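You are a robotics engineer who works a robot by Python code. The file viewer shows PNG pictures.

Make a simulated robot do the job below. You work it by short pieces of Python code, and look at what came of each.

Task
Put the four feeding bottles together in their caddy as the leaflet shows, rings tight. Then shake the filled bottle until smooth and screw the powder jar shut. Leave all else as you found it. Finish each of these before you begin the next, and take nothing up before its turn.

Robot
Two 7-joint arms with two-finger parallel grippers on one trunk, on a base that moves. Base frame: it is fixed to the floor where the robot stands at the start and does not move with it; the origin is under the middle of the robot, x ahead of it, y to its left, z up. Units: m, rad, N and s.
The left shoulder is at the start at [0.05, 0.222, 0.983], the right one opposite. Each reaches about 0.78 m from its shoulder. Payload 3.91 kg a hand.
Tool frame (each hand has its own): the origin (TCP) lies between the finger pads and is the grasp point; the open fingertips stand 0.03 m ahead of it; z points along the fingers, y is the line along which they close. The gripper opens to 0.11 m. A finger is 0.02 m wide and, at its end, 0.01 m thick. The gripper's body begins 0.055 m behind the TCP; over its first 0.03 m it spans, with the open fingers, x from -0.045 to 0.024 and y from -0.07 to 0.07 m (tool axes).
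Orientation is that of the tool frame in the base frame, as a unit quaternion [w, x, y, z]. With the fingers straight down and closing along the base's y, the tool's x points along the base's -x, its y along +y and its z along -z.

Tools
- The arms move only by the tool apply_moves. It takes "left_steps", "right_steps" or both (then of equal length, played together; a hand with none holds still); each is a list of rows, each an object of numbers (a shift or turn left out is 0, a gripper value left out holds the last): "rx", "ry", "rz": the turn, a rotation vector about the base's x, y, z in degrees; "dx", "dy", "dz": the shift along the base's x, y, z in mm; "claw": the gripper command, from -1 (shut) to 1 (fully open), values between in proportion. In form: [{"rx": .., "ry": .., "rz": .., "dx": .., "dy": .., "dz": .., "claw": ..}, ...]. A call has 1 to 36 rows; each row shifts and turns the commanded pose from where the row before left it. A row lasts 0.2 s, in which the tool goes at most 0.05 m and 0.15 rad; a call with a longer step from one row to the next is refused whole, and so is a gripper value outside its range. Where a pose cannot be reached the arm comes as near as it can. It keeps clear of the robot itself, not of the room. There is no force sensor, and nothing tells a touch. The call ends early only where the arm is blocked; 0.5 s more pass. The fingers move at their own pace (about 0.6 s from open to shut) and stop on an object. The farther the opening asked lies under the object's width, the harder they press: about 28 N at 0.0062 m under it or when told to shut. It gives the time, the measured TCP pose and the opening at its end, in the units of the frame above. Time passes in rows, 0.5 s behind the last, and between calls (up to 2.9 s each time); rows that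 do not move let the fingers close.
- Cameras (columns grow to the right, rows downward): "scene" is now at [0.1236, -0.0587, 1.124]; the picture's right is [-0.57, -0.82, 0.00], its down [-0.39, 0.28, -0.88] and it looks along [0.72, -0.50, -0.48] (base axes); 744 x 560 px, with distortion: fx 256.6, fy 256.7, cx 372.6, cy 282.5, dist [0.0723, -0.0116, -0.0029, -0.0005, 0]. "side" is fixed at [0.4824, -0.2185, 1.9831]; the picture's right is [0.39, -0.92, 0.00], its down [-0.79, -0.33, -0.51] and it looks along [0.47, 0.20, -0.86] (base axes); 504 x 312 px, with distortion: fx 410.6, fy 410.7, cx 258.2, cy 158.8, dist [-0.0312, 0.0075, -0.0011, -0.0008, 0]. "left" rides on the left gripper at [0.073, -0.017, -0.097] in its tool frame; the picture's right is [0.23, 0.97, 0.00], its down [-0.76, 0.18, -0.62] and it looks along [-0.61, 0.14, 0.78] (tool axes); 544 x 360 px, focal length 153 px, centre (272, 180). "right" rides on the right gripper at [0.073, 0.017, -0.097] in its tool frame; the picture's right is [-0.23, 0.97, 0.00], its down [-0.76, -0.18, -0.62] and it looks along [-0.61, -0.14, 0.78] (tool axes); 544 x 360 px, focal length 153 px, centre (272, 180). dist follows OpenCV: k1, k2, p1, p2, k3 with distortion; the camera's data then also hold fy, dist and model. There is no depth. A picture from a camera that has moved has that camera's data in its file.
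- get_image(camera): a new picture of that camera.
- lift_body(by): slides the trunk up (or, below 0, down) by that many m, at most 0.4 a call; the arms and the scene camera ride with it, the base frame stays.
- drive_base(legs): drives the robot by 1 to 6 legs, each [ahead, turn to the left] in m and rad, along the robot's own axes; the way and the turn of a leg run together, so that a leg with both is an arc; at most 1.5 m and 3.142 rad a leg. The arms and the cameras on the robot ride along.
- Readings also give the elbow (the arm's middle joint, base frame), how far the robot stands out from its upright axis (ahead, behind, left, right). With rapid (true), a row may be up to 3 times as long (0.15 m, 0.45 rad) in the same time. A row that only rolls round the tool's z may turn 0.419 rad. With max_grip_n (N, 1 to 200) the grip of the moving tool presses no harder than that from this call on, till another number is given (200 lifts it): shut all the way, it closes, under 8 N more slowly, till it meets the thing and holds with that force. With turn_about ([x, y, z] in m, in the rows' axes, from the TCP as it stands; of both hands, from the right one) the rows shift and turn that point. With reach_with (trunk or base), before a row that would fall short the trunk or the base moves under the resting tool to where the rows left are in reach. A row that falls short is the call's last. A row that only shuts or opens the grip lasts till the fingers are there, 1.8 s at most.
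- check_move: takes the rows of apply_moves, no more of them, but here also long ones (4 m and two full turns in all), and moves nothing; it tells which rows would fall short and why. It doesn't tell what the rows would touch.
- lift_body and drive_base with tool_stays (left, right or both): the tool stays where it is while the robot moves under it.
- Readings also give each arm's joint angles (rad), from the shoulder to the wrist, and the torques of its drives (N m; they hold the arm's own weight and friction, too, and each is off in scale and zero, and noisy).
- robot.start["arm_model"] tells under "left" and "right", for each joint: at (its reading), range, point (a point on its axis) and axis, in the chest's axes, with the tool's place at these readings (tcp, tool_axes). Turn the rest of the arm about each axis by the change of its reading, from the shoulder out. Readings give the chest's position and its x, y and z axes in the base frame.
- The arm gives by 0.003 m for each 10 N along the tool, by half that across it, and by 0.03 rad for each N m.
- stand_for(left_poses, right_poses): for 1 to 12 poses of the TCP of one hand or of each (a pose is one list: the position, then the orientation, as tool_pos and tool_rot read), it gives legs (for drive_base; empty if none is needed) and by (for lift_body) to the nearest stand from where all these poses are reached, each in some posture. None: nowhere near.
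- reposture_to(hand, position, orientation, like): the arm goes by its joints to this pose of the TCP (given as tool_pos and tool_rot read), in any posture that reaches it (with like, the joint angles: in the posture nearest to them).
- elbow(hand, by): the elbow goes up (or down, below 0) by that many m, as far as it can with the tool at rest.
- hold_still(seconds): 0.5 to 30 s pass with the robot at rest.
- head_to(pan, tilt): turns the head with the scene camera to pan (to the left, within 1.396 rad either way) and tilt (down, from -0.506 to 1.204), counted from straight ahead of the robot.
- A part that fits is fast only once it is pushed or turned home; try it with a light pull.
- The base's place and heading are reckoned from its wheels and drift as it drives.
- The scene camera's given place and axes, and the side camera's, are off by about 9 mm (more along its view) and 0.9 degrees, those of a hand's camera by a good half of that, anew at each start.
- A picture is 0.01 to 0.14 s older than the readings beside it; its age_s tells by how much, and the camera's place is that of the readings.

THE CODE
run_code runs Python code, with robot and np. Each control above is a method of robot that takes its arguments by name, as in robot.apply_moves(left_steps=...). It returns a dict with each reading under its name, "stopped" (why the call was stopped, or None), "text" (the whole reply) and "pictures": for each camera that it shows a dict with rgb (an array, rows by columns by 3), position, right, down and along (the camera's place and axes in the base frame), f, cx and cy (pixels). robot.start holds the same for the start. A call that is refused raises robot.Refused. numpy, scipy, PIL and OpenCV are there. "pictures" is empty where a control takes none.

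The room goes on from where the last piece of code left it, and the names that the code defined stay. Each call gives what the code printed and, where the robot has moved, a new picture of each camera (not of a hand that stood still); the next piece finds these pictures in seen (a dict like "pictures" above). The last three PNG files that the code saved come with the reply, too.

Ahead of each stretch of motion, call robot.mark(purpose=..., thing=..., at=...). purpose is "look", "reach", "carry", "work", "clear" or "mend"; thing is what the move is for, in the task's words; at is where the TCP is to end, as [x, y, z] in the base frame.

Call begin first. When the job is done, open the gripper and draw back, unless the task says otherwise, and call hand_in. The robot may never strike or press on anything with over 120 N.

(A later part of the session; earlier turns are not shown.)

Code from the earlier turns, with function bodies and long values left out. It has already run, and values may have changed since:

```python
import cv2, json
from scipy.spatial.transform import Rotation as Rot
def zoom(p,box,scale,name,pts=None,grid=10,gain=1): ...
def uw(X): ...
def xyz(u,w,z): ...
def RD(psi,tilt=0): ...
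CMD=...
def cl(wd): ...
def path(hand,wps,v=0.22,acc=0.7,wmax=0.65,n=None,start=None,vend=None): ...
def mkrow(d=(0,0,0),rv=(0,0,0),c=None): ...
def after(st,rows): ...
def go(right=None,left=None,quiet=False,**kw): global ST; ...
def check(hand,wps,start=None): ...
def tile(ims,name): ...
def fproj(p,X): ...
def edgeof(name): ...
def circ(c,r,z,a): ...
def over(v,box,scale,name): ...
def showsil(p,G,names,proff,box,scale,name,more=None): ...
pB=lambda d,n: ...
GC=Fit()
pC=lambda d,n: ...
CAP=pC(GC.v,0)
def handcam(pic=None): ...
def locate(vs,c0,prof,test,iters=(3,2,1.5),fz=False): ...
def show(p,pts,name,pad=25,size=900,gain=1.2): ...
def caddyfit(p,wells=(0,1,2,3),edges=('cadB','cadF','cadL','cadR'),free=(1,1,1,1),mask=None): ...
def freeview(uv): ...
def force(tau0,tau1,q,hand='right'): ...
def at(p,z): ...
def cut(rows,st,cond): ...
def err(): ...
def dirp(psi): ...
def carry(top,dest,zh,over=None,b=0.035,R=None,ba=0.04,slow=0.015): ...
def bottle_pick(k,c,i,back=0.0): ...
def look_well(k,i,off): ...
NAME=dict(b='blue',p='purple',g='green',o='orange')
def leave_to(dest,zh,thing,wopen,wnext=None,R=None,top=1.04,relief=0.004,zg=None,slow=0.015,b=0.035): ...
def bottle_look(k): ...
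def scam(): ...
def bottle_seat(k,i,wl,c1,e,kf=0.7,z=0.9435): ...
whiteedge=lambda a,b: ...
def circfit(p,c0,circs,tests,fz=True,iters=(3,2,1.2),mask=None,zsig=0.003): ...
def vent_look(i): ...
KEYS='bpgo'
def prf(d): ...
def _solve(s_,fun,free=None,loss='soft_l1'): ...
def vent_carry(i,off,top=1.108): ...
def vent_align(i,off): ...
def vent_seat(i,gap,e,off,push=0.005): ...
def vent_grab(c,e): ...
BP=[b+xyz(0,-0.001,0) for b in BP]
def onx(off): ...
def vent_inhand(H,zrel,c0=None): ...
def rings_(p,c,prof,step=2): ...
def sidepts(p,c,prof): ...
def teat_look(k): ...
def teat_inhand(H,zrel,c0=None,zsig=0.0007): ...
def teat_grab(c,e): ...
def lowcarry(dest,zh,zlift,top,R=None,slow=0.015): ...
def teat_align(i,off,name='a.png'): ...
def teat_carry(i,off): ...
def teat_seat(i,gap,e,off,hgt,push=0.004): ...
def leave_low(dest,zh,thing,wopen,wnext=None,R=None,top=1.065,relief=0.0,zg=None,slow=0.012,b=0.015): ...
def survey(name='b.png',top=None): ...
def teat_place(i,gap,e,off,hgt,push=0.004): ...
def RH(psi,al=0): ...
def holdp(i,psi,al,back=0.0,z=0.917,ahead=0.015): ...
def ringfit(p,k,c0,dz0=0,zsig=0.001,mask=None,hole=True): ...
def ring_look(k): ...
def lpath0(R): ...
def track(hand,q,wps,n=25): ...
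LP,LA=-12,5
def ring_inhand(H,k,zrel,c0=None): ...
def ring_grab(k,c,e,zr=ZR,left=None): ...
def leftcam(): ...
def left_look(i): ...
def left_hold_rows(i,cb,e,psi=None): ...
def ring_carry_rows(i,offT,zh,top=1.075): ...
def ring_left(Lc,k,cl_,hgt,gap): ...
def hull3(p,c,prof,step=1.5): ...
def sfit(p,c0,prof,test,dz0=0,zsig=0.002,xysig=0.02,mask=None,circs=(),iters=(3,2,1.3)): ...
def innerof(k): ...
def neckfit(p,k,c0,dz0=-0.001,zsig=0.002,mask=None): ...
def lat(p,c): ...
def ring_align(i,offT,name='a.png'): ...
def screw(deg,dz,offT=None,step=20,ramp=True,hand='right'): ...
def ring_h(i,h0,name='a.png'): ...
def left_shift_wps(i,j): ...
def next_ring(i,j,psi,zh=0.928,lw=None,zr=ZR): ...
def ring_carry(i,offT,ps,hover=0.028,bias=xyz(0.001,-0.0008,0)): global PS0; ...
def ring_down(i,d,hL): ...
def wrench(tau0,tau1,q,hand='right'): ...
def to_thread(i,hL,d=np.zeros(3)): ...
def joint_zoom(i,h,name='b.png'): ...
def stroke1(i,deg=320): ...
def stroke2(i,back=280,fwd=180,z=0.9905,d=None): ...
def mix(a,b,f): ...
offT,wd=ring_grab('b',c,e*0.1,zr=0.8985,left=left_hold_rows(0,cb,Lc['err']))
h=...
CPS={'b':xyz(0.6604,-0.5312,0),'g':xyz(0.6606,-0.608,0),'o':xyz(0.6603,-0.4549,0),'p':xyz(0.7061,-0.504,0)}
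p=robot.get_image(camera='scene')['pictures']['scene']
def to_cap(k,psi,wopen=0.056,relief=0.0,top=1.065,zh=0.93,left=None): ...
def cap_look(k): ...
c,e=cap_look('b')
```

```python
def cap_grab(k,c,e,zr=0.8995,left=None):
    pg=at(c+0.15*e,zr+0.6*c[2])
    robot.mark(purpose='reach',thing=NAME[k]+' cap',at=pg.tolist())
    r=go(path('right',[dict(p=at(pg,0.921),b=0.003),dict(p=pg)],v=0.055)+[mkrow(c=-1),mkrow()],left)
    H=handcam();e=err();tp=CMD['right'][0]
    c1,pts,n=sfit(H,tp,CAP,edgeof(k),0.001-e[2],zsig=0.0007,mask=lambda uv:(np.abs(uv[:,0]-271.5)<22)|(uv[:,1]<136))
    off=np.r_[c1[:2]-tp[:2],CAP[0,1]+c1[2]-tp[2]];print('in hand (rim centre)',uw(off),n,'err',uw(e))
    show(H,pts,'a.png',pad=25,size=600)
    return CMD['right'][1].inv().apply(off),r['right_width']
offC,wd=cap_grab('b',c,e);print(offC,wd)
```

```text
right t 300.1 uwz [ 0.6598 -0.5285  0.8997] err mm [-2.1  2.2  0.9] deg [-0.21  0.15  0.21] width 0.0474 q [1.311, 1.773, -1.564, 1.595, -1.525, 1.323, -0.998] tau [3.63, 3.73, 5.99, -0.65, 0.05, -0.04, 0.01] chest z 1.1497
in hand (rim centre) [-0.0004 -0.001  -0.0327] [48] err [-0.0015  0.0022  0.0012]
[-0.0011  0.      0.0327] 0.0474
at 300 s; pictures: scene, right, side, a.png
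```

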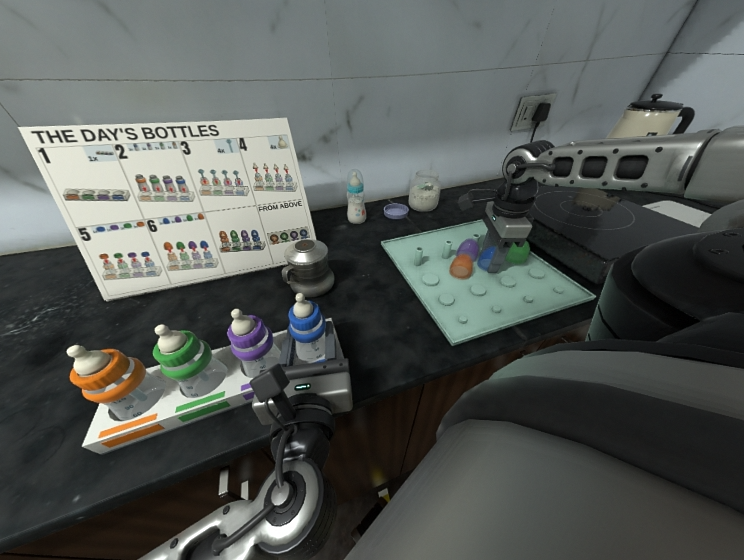

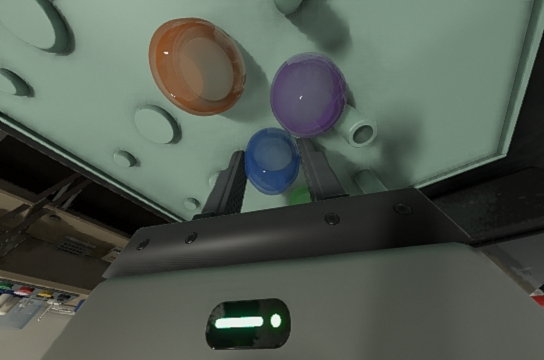

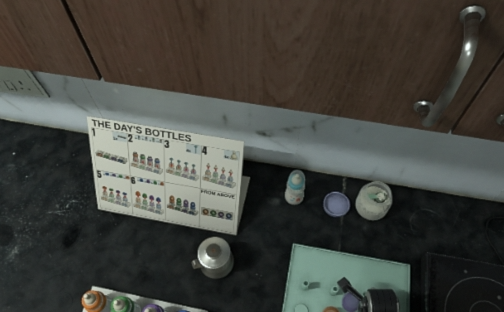

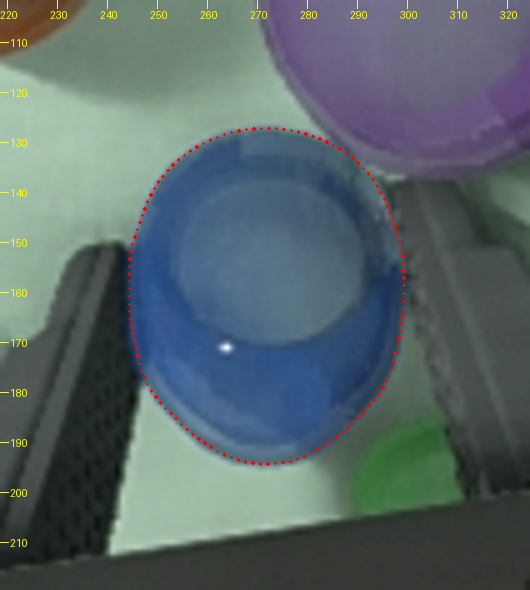

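```python
RT=0.975
def cap_carry(i,offC,psi=-77,hover=0.0045,bias=xyz(0.0014,-0.001,0),top=1.075):
    R=RD(psi);off=R.apply(offC);dest=BP[i]-at(off,0)+bias;p0=CMD['right'][0];zh=RT+hover+offC[2]
    w=[dict(p=at(p0,0.985),b=0.03),dict(p=xyz(0.59,-0.23,top),b=0.08,R=R),dict(p=at(dest,top),b=0.012),dict(p=at(dest,zh+0.008),b=0,v=0.1),dict(p=at(dest,zh),v=0.04)]
    robot.mark(purpose='carry',thing=NAME[i]+' cap',at=at(dest,zh-0.014).tolist())
    return go(path('right',w))
def cap_align(i,offC,name='a.png',lmask=None):
    H=handcam();e=err();k=KEYS[i];tp=CMD['right'][0];off=H['tR'].apply(offC);dzc=tp[2]+off[2]-CAP[0,1]
    hull=hull3(H,tp+off,CAP+[0,dzc])[1].astype(np.float32)
    outside=lambda uv:np.array([cv2.pointPolygonTest(hull,(float(a),float(b)),True)<-2.5 for a,b in uv])
    cb,pb,nb=neckfit(H,k,BP[i]-e,-0.001-e[2],zsig=0.0008,mask=outside)
    gR=at(cb-(tp+off),0);hR=tp[2]+off[2]-(RT+cb[2])
    Lc=leftcam();ymin=fproj(Lc,np.array([at(BP[i]-Lc['err'],0.944)]))[0,1]
    cl_,pl,nl=neckfit(Lc,k,BP[i]-Lc['err'],-0.001-Lc['err'][2],zsig=0.002,mask=lambda uv:uv[:,1]>ymin)
    cr,pr,nr_=sfit(Lc,cl_-gR,CAP,edgeof(k),RT+cl_[2]+hR-CAP[0,1],zsig=0.003,xysig=0.002)
    gL=at(cl_-cr,0);hL=CAP[0,1]+cr[2]-(RT+cl_[2]);nR,nL=lat(H,cb),lat(Lc,cl_)
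    A=np.array([nR[:2],nL[:2],[0.25,0],[0,0.25]]);gap=at(np.linalg.lstsq(A,np.r_[gR@nR,gL@nL,0.25*(0.7*gR+0.3*gL)[:2]],rcond=None)[0],0)
    print('right',uw(gR)[:2],round(hR,4),[int(x) for x in nb],'left',uw(gL)[:2],round(hL,4),nr_,'err',uw(e),'GAP',uw(gap)[:2])
    tile([show(H,[hull]+pb,name,pad=12,size=600),show(Lc,pl+pr,name,pad=12,size=900,gain=1)],name)
    return gap,e,hL
r=cap_carry(0,offC);tau0=r['right_joint torques']
gap,e,hL=cap_align(0,offC)
```

```text
right t 303.9 uwz [ 0.5658 -0.1009  1.0117] err mm [-2.   1.5 -0.5] deg [-0.    0.16  0.09] width 0.0474 q [1.592, 0.834, -1.426, 2.159, -1.466, 1.695, -0.091] tau [10.45, 0.84, 5.3, -0.39, -0.02, -0.05, -0.09] chest z 1.1568
right [-0.0006 -0.0029] 0.0061 [45, 16] left [-0.0044 -0.0008] 0.0059 [50] err [-0.0021  0.0015  0.0001] GAP [-0.0007 -0.0024]
at 304 s; pictures: scene, right, side, a.png
```

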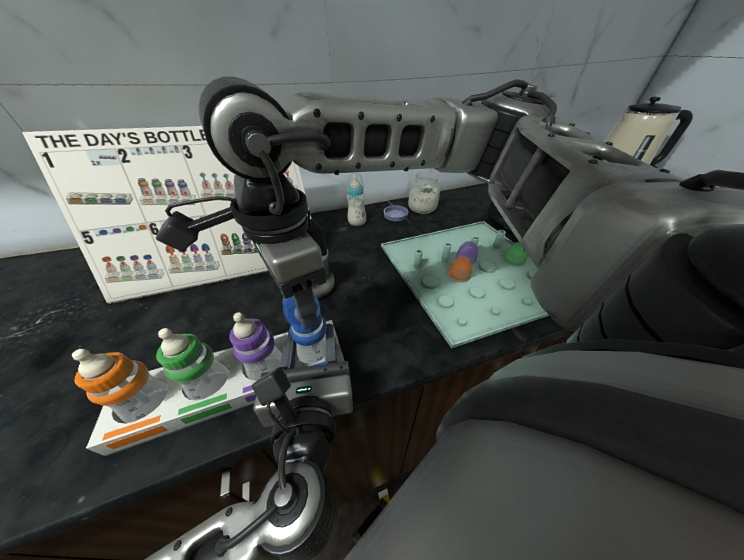

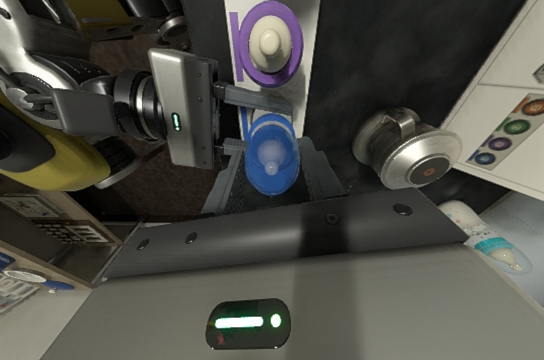

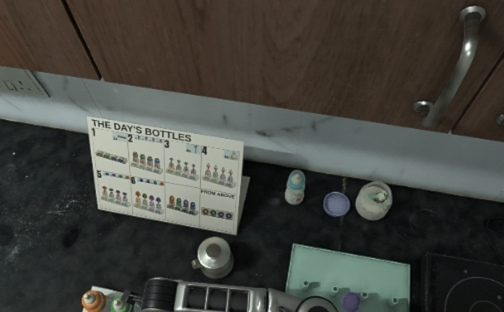

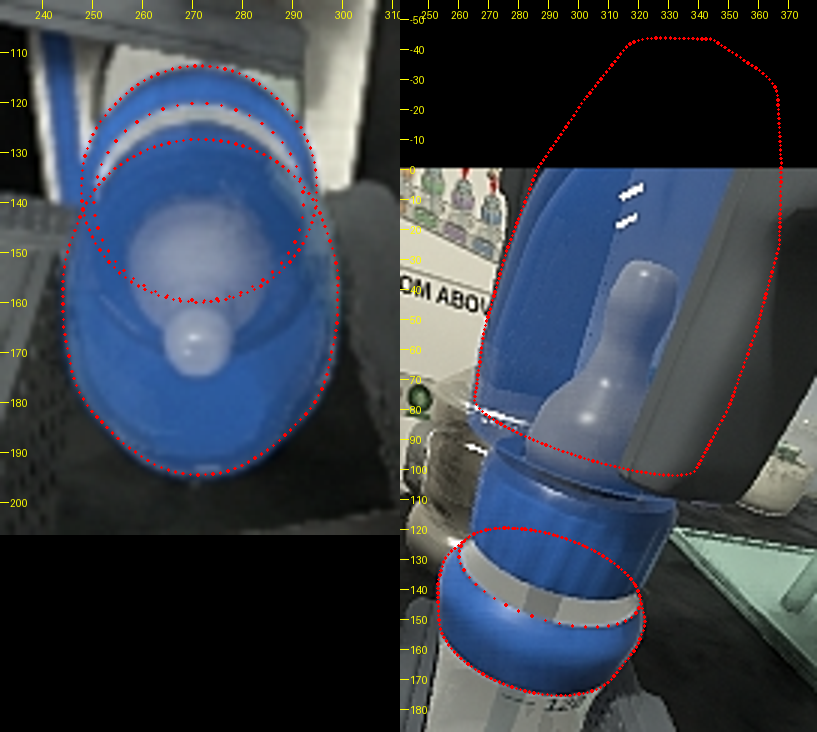

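```python
def cap_zoom(i,h,name='b.png',sc=11):
    Lc=leftcam();k=KEYS[i];ymin=fproj(Lc,np.array([at(BP[i]-Lc['err'],0.944)]))[0,1]
    cl_,pl,nl=neckfit(Lc,k,BP[i]-Lc['err'],-0.001-Lc['err'][2],zsig=0.002,mask=lambda uv:uv[:,1]>ymin)
    A2=np.linspace(0,2*np.pi,90)
    pts=np.vstack([fproj(Lc,circ(cl_[:2],r_,z_+cl_[2],A2)) for r_,z_ in [(0.021,RT-0.001),(0.021,RT-0.0185),(0.0238,RT+h),(0.0238,RT+h+0.01)]])
    a=np.floor(pts.min(0)).astype(int)-8;b=np.ceil(pts.max(0)).astype(int)+8
    zoom(Lc,(a[0],a[1],b[0],b[1]),max(2,int(1100/max(b-a))),name,pts=pts,gain=1.2)
cap_zoom(0,0.004)
```

```text
at 304 s; pictures: b.png
```

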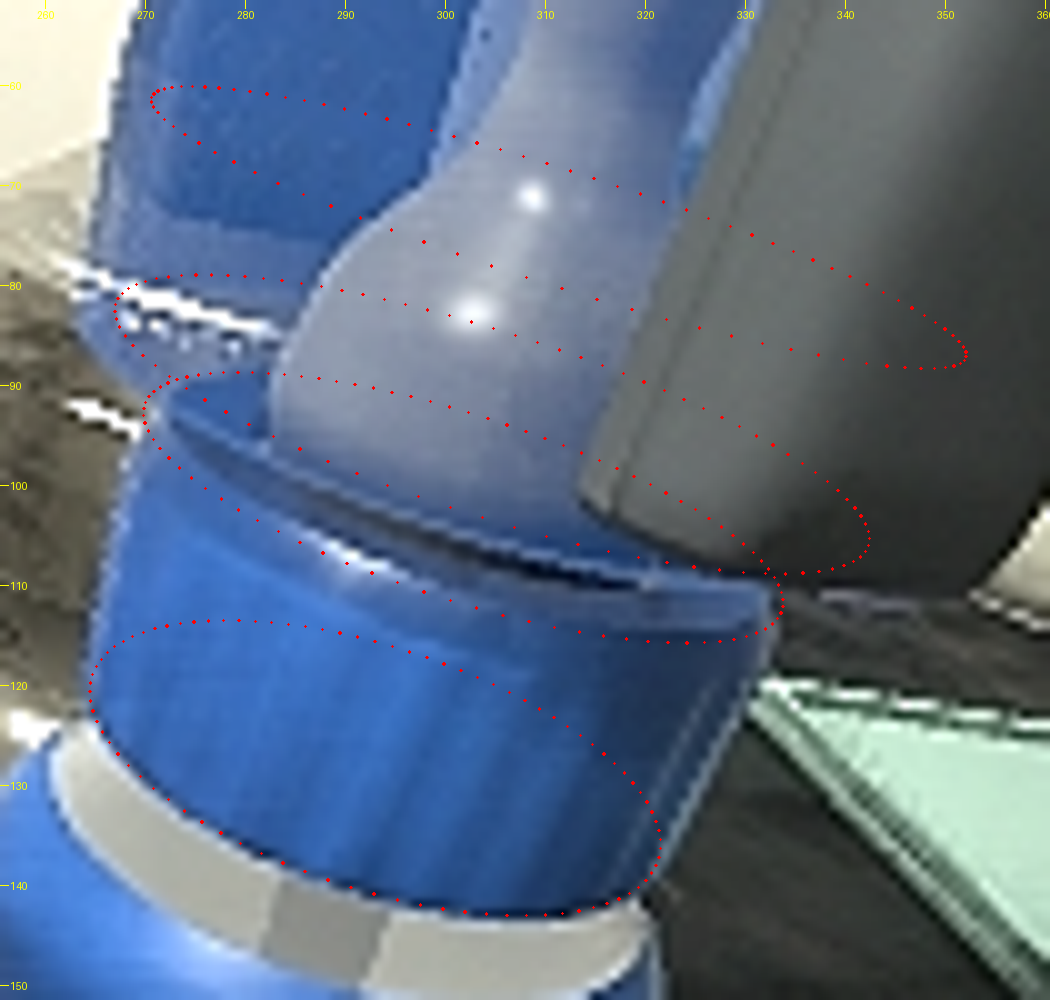

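```python
d=xyz(-0.0004,-0.0022,0)
r=go([mkrow(d*0.6),mkrow(d*0.4+[0,0,-0.001]),mkrow((0,0,-0.002)),mkrow((0,0,-0.002)),mkrow((0,0,-0.002))])
F=force(tau0,r['right_joint torques'],r['right_joint angles']);print('F',F)
gap,e,hL=cap_align(0,offC);cap_zoom(0,-0.004)
```

```text
right t 305.1 uwz [ 0.5644 -0.1047  1.0046] err mm [-2.9 -0.1 -0.6] deg [-0.    0.16 -0.07] width 0.0474 q [1.578, 0.85, -1.433, 2.171, -1.482, 1.684, -0.096] tau [9.97, 1.12, 5.19, -0.11, 0.06, 0.25, -0.03] chest z 1.1568
F [-1.0152 -1.6372 -0.5887]
right [-0.0006  0.0002] -0.0005 [48, 18] left [-0.0005  0.0011] -0.0027 [67] err [-0.0019  0.0001  0.0006] GAP [-0.0005  0.0011]
at 305 s; pictures: scene, right, side, a.png, b.png
```

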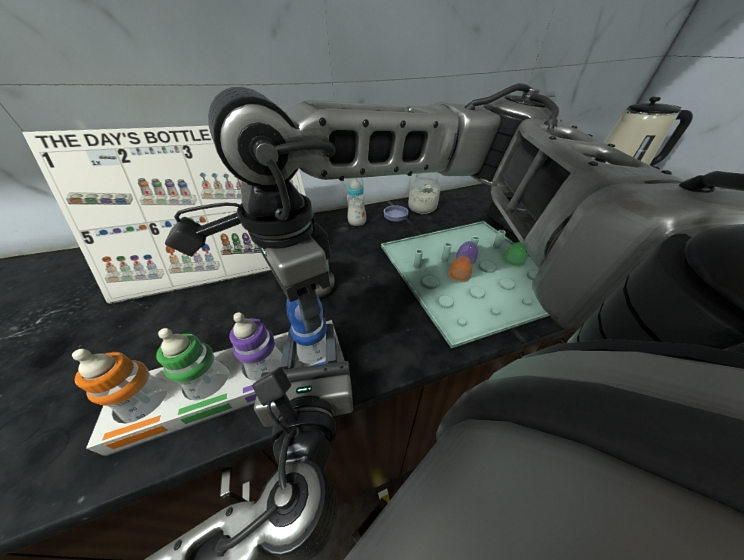

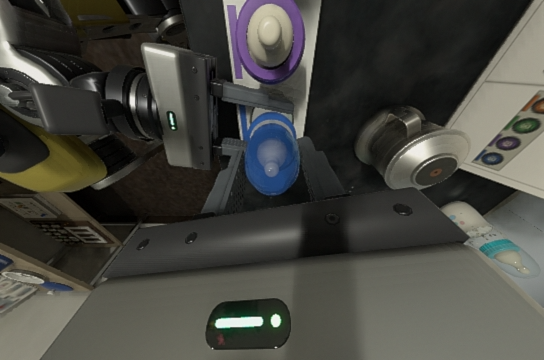

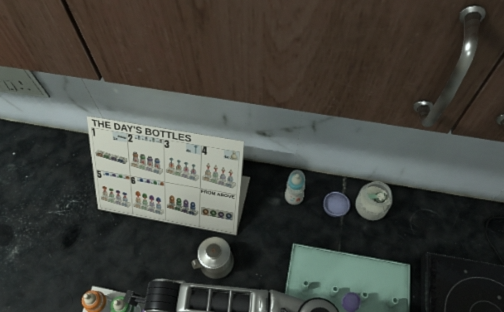

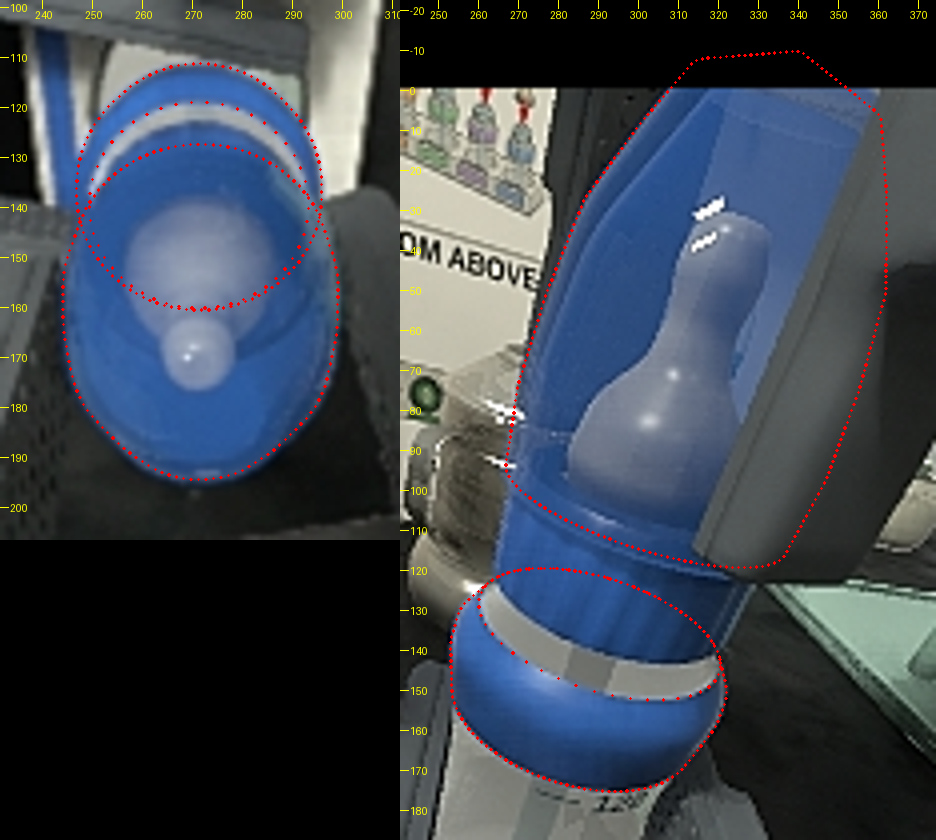

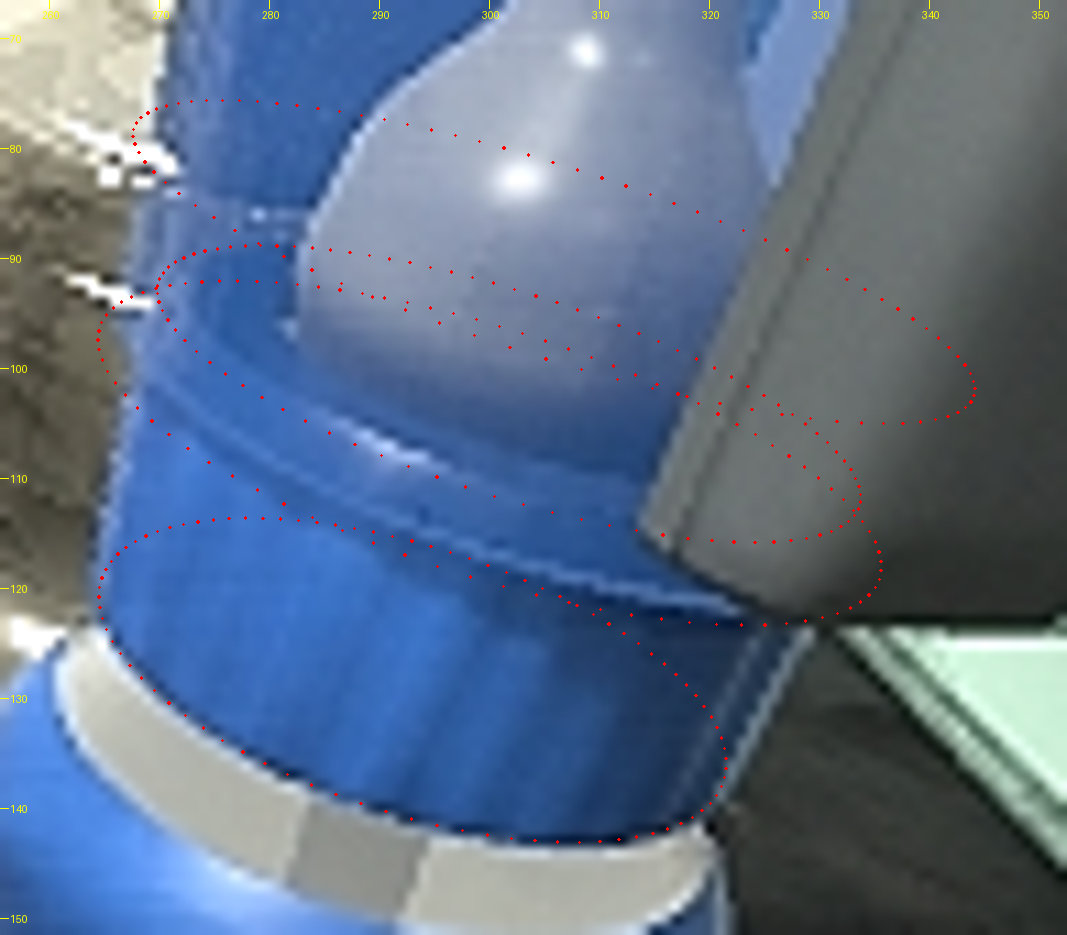

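```python
robot.mark(purpose='work',thing='blue cap',at=(CMD['right'][0]-[0,0,0.01]).tolist())
r=go([mkrow(xyz(-0.0002,0.001,-0.0005)),mkrow((0,0,-0.002)),mkrow((0,0,-0.002)),mkrow((0,0,-0.002))])
F=force(tau0,r['right_joint torques'],r['right_joint angles']);print('F',F)
gap,e,hL=cap_align(0,offC);cap_zoom(0,hL)
```

```text
right t 306.3 uwz [ 0.564  -0.1017  0.9994] err mm [-3.2  1.8  0.7] deg [-0.    0.16  0.03] width 0.0474 q [1.566, 0.841, -1.442, 2.169, -1.499, 1.677, -0.091] tau [10.25, 0.9, 5.35, -0.16, -0.08, -0.2, -0.03] chest z 1.1568
F [-0.9404 -0.6583 -0.8514]
right [ 0.0003 -0.0013] -0.0064 [48, 13] left [ 0.004  -0.0008] -0.009 [91] err [-0.0023  0.0015  0.0013] GAP [0.0004 0.0007]
at 306 s; pictures: scene, right, side, a.png, b.png
```

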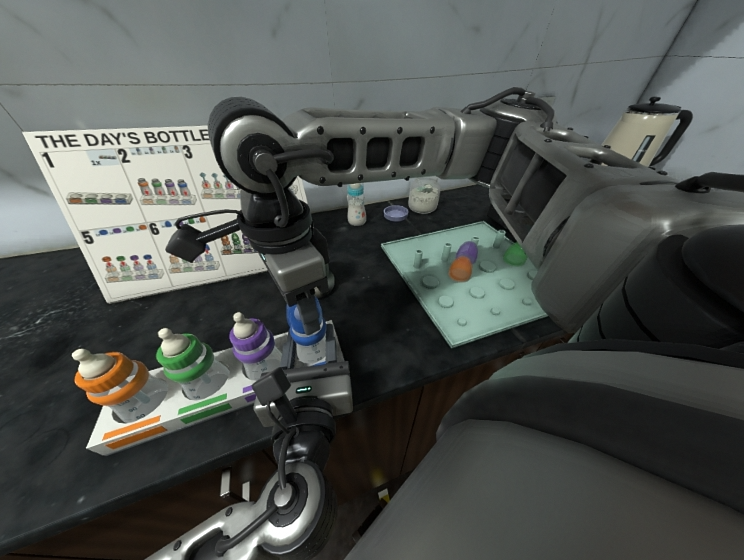

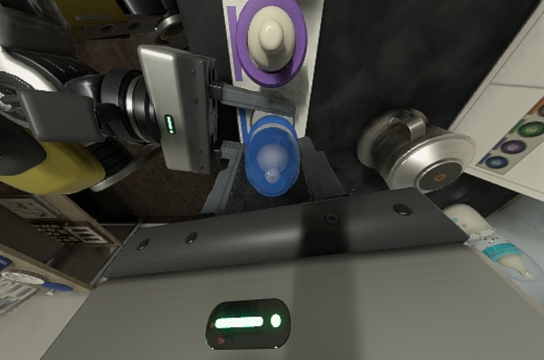

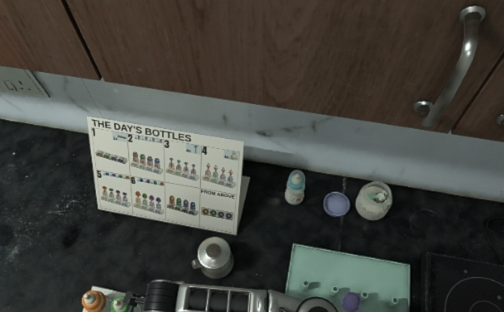

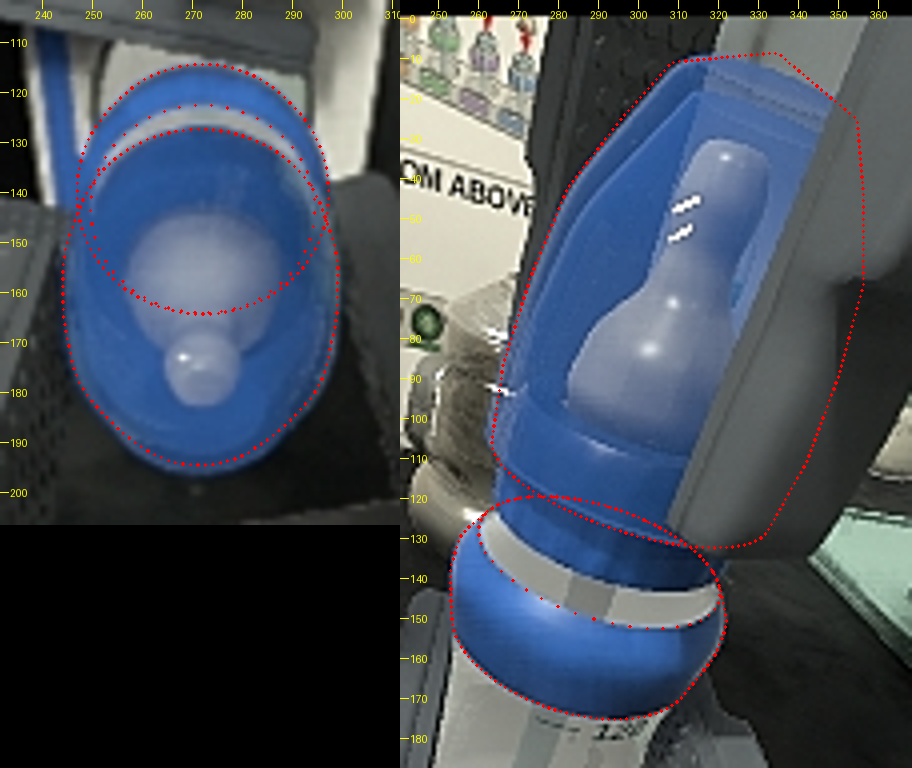

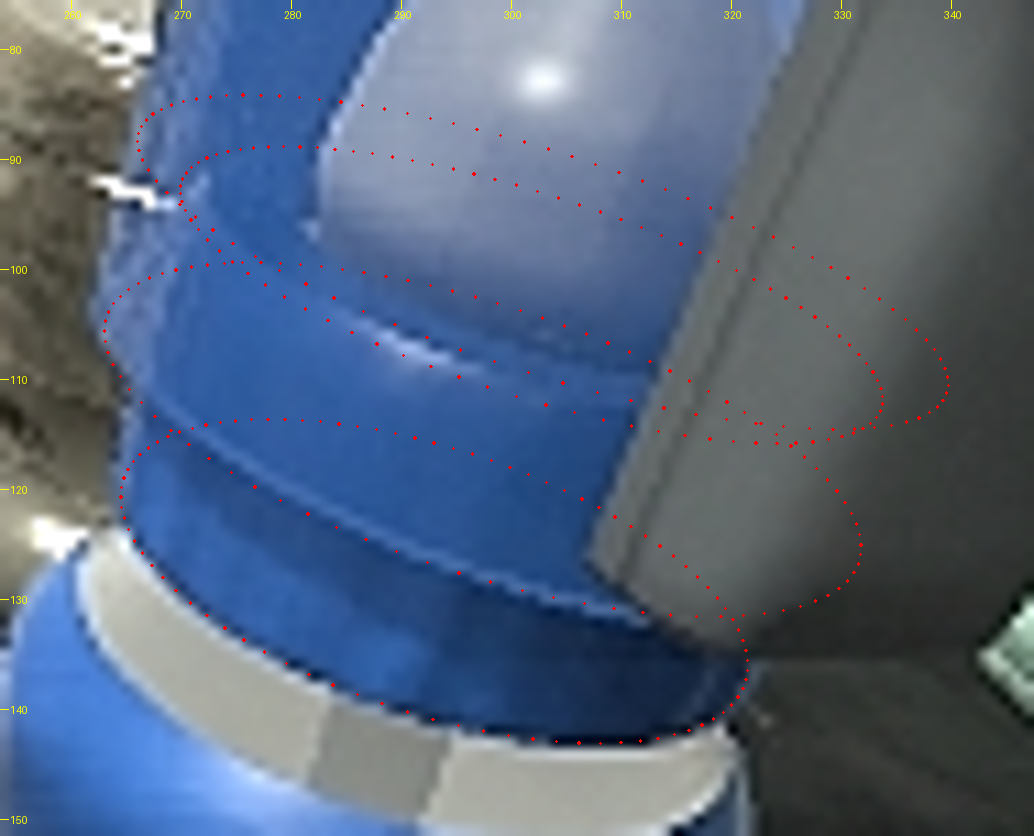

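```python
r=go([mkrow((0,0,-0.0017)),mkrow((0,0,-0.0017)),mkrow((0,0,-0.0016))])
F=force(tau0,r['right_joint torques'],r['right_joint angles']);print('F',F)
gap,e,hL=cap_align(0,offC);cap_zoom(0,hL)
```

```text
right t 307.1 uwz [ 0.5649 -0.1032  0.9982] err mm [-2.2  0.4  4.5] deg [-0.    0.16  0.03] width 0.0474 q [1.56, 0.843, -1.443, 2.169, -1.504, 1.674, -0.096] tau [7.6, 1.05, 2.89, -0.86, -0.53, -0.17, -0.1] chest z 1.157
F [  2.3554   0.6937 -10.6929]
right [ 0.0001 -0.0011] -0.008 [48, 12] left [ 0.0035 -0.0005] -0.0106 [88] err [-0.0021  0.001   0.0046] GAP [0.0002 0.0008]
at 307 s; pictures: scene, side, a.png, b.png
```

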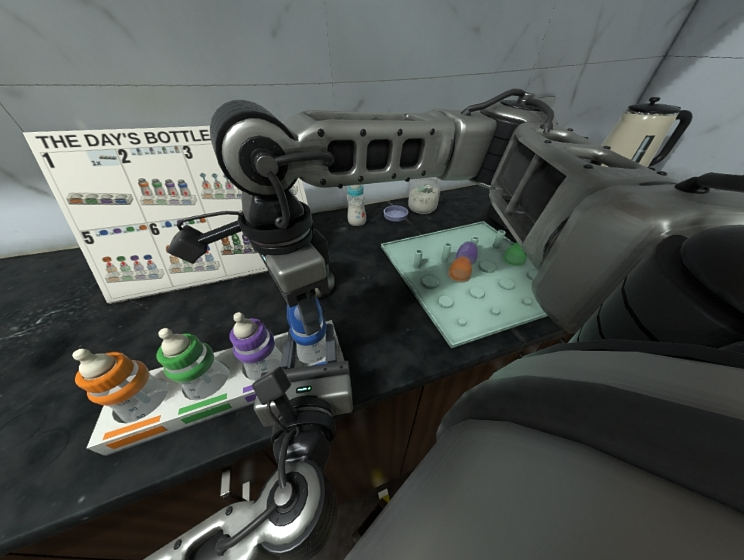

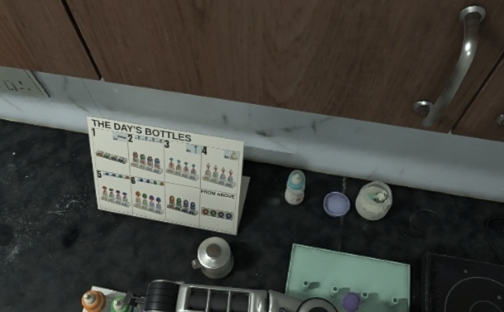

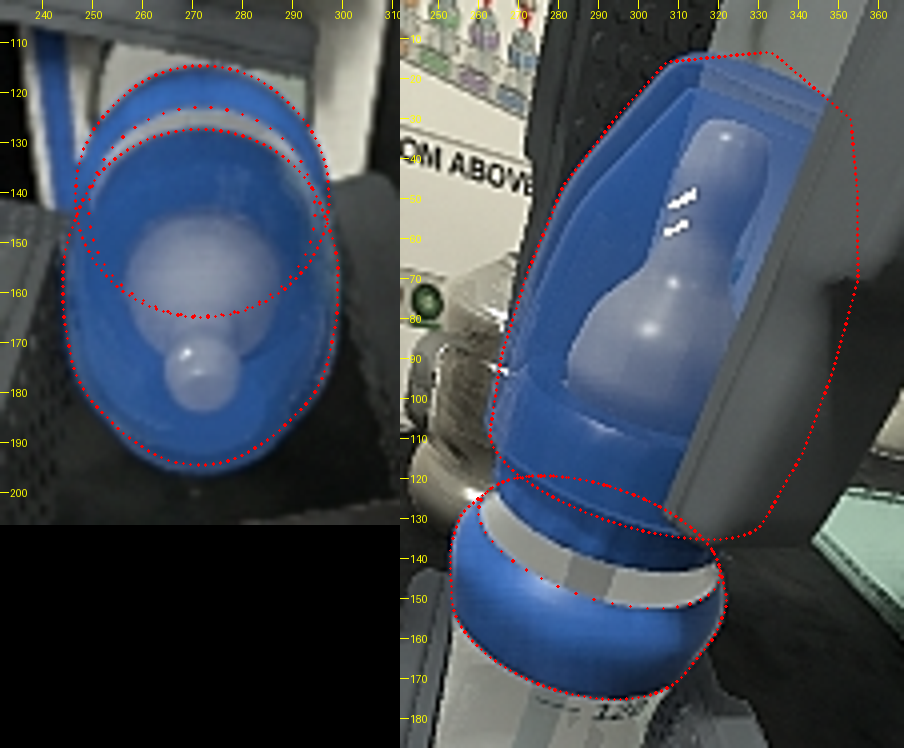

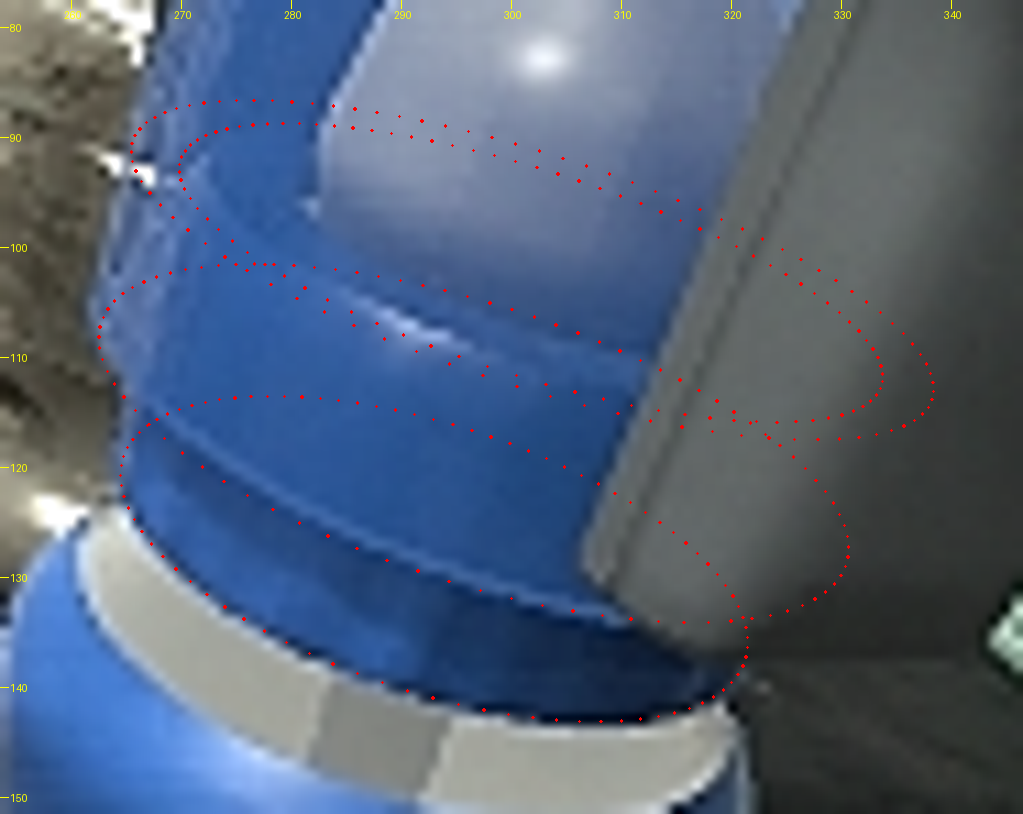

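```python
r=go([mkrow((0,0,-0.002)),mkrow((0,0,-0.002))])
F=force(tau0,r['right_joint torques'],r['right_joint angles']);print('F',F)
gap,e,hL=cap_align(0,offC,'c.png')
up=e[2]+0.0015
r=go([mkrow((0,0,up*0.4)),mkrow((0,0,up*0.4)),mkrow((0,0,up*0.2))])
F=force(tau0,r['right_joint torques'],r['right_joint angles']);print('F',F,'left',r['left_joint torques'],r['left_tool_pos'])
gap,e,hL=cap_align(0,offC);cap_zoom(0,hL)
```

```text
right t 307.9 uwz [ 0.5647 -0.103   0.9979] err mm [-2.4  0.5  8.2] deg [0.32 0.   0.09] width 0.0474 q [1.583, 0.846, -1.454, 2.173, -1.492, 1.665, -0.094] tau [5.65, 0.11, 0.4, -0.26, -0.24, -0.07, 0.05] chest z 1.1517
F [  0.1721   3.5646 -17.3336]
right [ 0.0001 -0.0012] -0.0086 [47, 10] left [ 0.0034 -0.0009] -0.0104 [87] err [-0.0022  0.0013  0.0079] GAP [0.0002 0.0004]
right t 308.7 uwz [ 0.5648 -0.1027  0.9994] err mm [-2.3  0.8  0.4] deg [-0.08  0.08  0.18] width 0.0474 q [1.588, 0.841, -1.45, 2.171, -1.487, 1.676, -0.091] tau [11.42, 0.73, 6.1, -0.23, 0.11, -0.08, 0.01] chest z 1.152
F [-1.2221  0.0473  3.3705] left [6.08, -3.22, 4.48, 4.59, -0.83, -0.16, 0.17] [0.5612, 0.0123, 0.919]
right [ 0.0001 -0.0011] -0.0066 [48, 13] left [ 0.0021 -0.0006] -0.009 [91] err [-0.0019  0.0009  0.0008] GAP [0.0002 0.0002]
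at 309 s; pictures: scene, side, c.png, a.png, b.png
```

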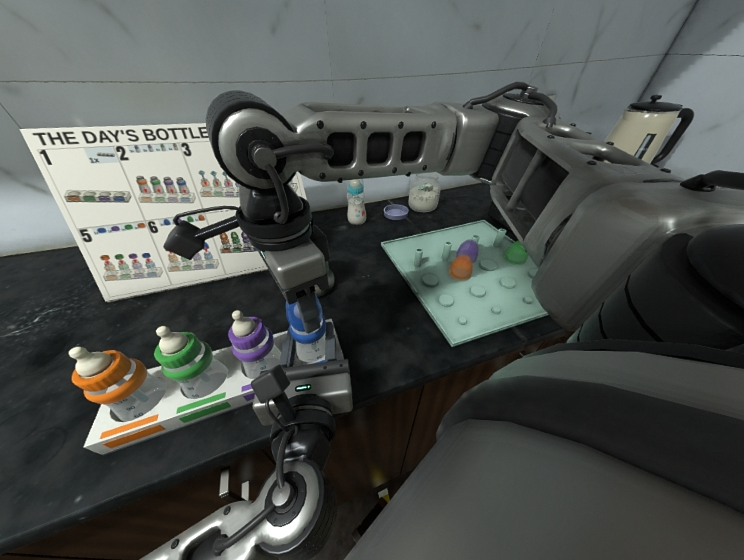

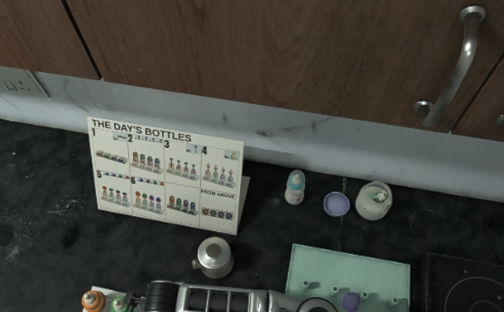

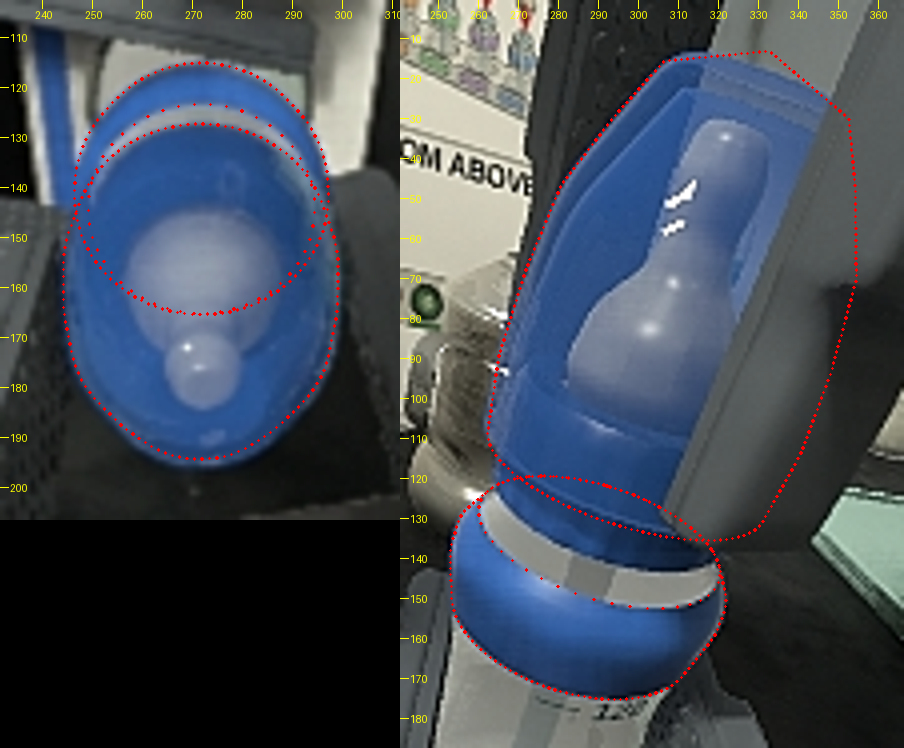

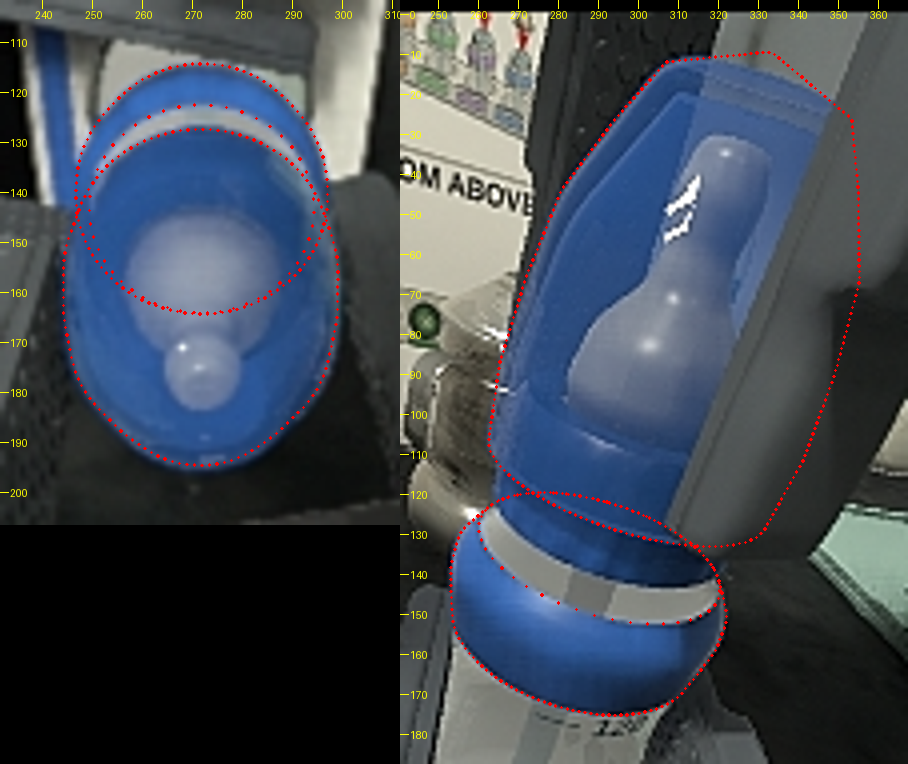

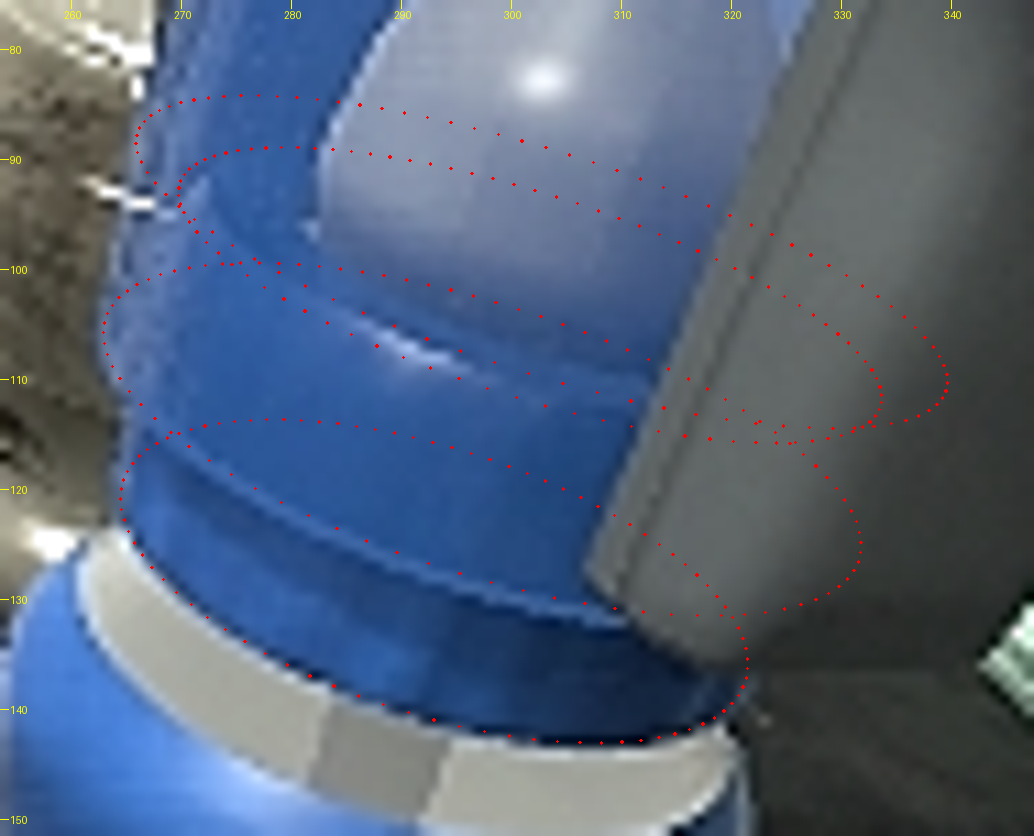

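```python
r=go([mkrow((0,0,0.0013)),mkrow((0,0,0.0012))])
F=force(tau0,r['right_joint torques'],r['right_joint angles']);print('F',F,'left',r['left_joint torques'],r['left_tool_pos'])
gap,e,hL=cap_align(0,offC);cap_zoom(0,hL)
```

```text
right t 309.3 uwz [ 0.5649 -0.1036  0.9999] err mm [-2.2 -0.  -1.6] deg [-0.08 -0.08  0.18] width 0.0474 q [1.59, 0.843, -1.45, 2.173, -1.485, 1.676, -0.091] tau [12.36, 0.5, 6.77, -0.62, 0.17, 0.05, -0.05] chest z 1.1522
F [-0.0138  1.5523  6.8707] left [5.98, -2.17, 3.67, 4.0, -0.4, -0.14, 0.23] [0.5621, 0.0117, 0.9205]
right [ 0.0002 -0.0012] -0.0064 [47, 13] left [ 0.002  -0.0006] -0.009 [91] err [-0.0021  0.0006 -0.0013] GAP [0.0002 0.0001]
at 309 s; pictures: scene, side, a.png, b.png
```

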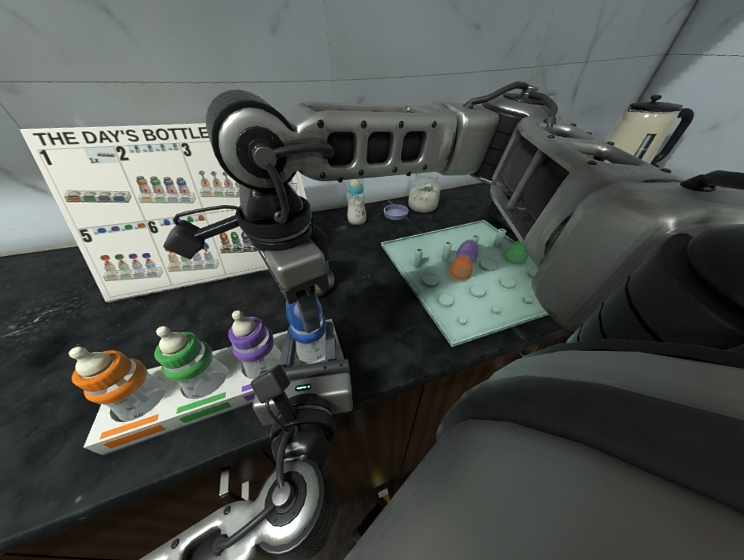

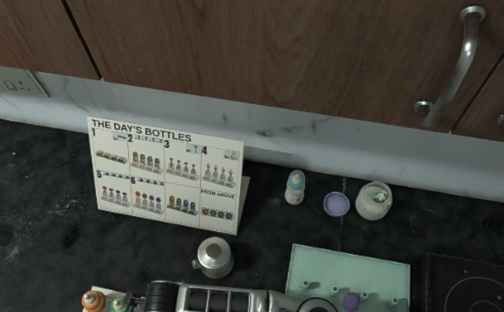

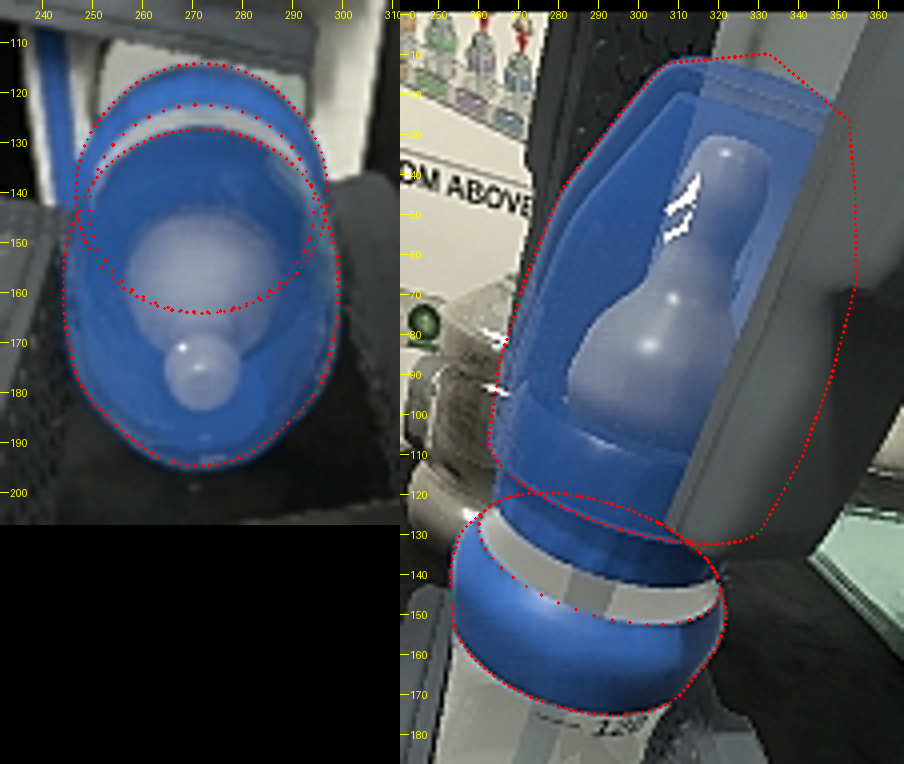

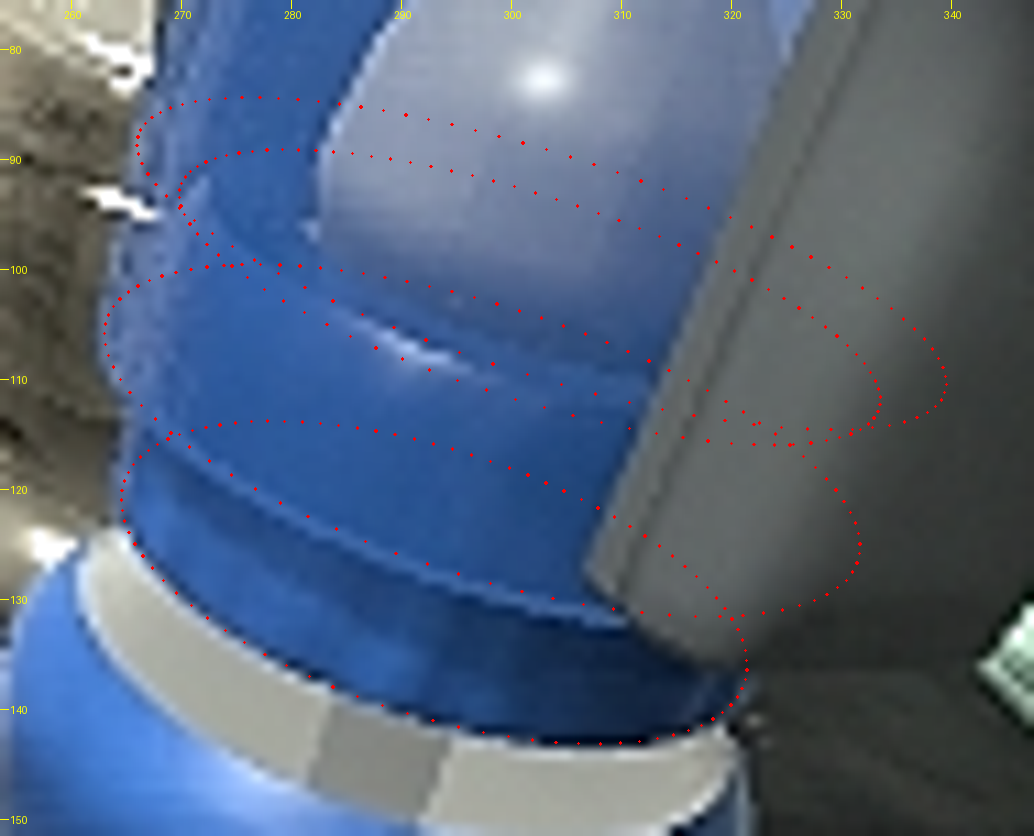

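```python
lr=[mkrow(),mkrow(),mkrow(c=cl(0.062)),mkrow()];sl=after(CMD['left'],lr)
lw=[dict(p=holdp(0,LP,LA,0.046),b=0.006),dict(p=mix(holdp(1,LP,LA,0.056),holdp(0,LP,LA,0.056),0.65),b=0.015),dict(p=holdp(1,LP,LA,0.06),b=0.02),dict(p=holdp(2,LP,LA,0.062))]
print(check('left',lw))
lr+=path('left',lw,start=sl,v=0.09)
r=to_cap('p',-99,wopen=0.06,relief=-0.001,top=1.07,left=lr)
c,e=cap_look('p')
```

```text
every row is in reach
right t 313.4 uwz [ 0.7074 -0.5036  0.9299] err mm [ 0.1  1.2 -0.1] deg [-0.22  0.12  0.51] width 0.0612 q [1.372, 1.62, -1.492, 1.468, -1.552, 1.456, -1.199] tau [6.47, 3.35, 6.15, 0.08, 0.04, 0.04, 0.01] chest z 1.1535
left t 313.4 uwz [0.4875 0.0681 0.9229] err mm [-1.4 -0.  -0.8] deg [-0.16  0.14 -0.05] width 0.0618 q [0.742, 0.784, -1.761, 2.337, -0.922, -1.077, -1.503] tau [5.43, 1.87, 4.18, 5.2, -0.95, -0.24, 0.09] chest z 1.1535
cap [ 0.7049 -0.5038 -0.0001] err [-0.      0.0006  0.0007] world [ 0.7049 -0.5032  0.0006] map [ 0.7061 -0.504   0.    ] [74]
at 313 s; pictures: scene, right, left, side, a.png
```

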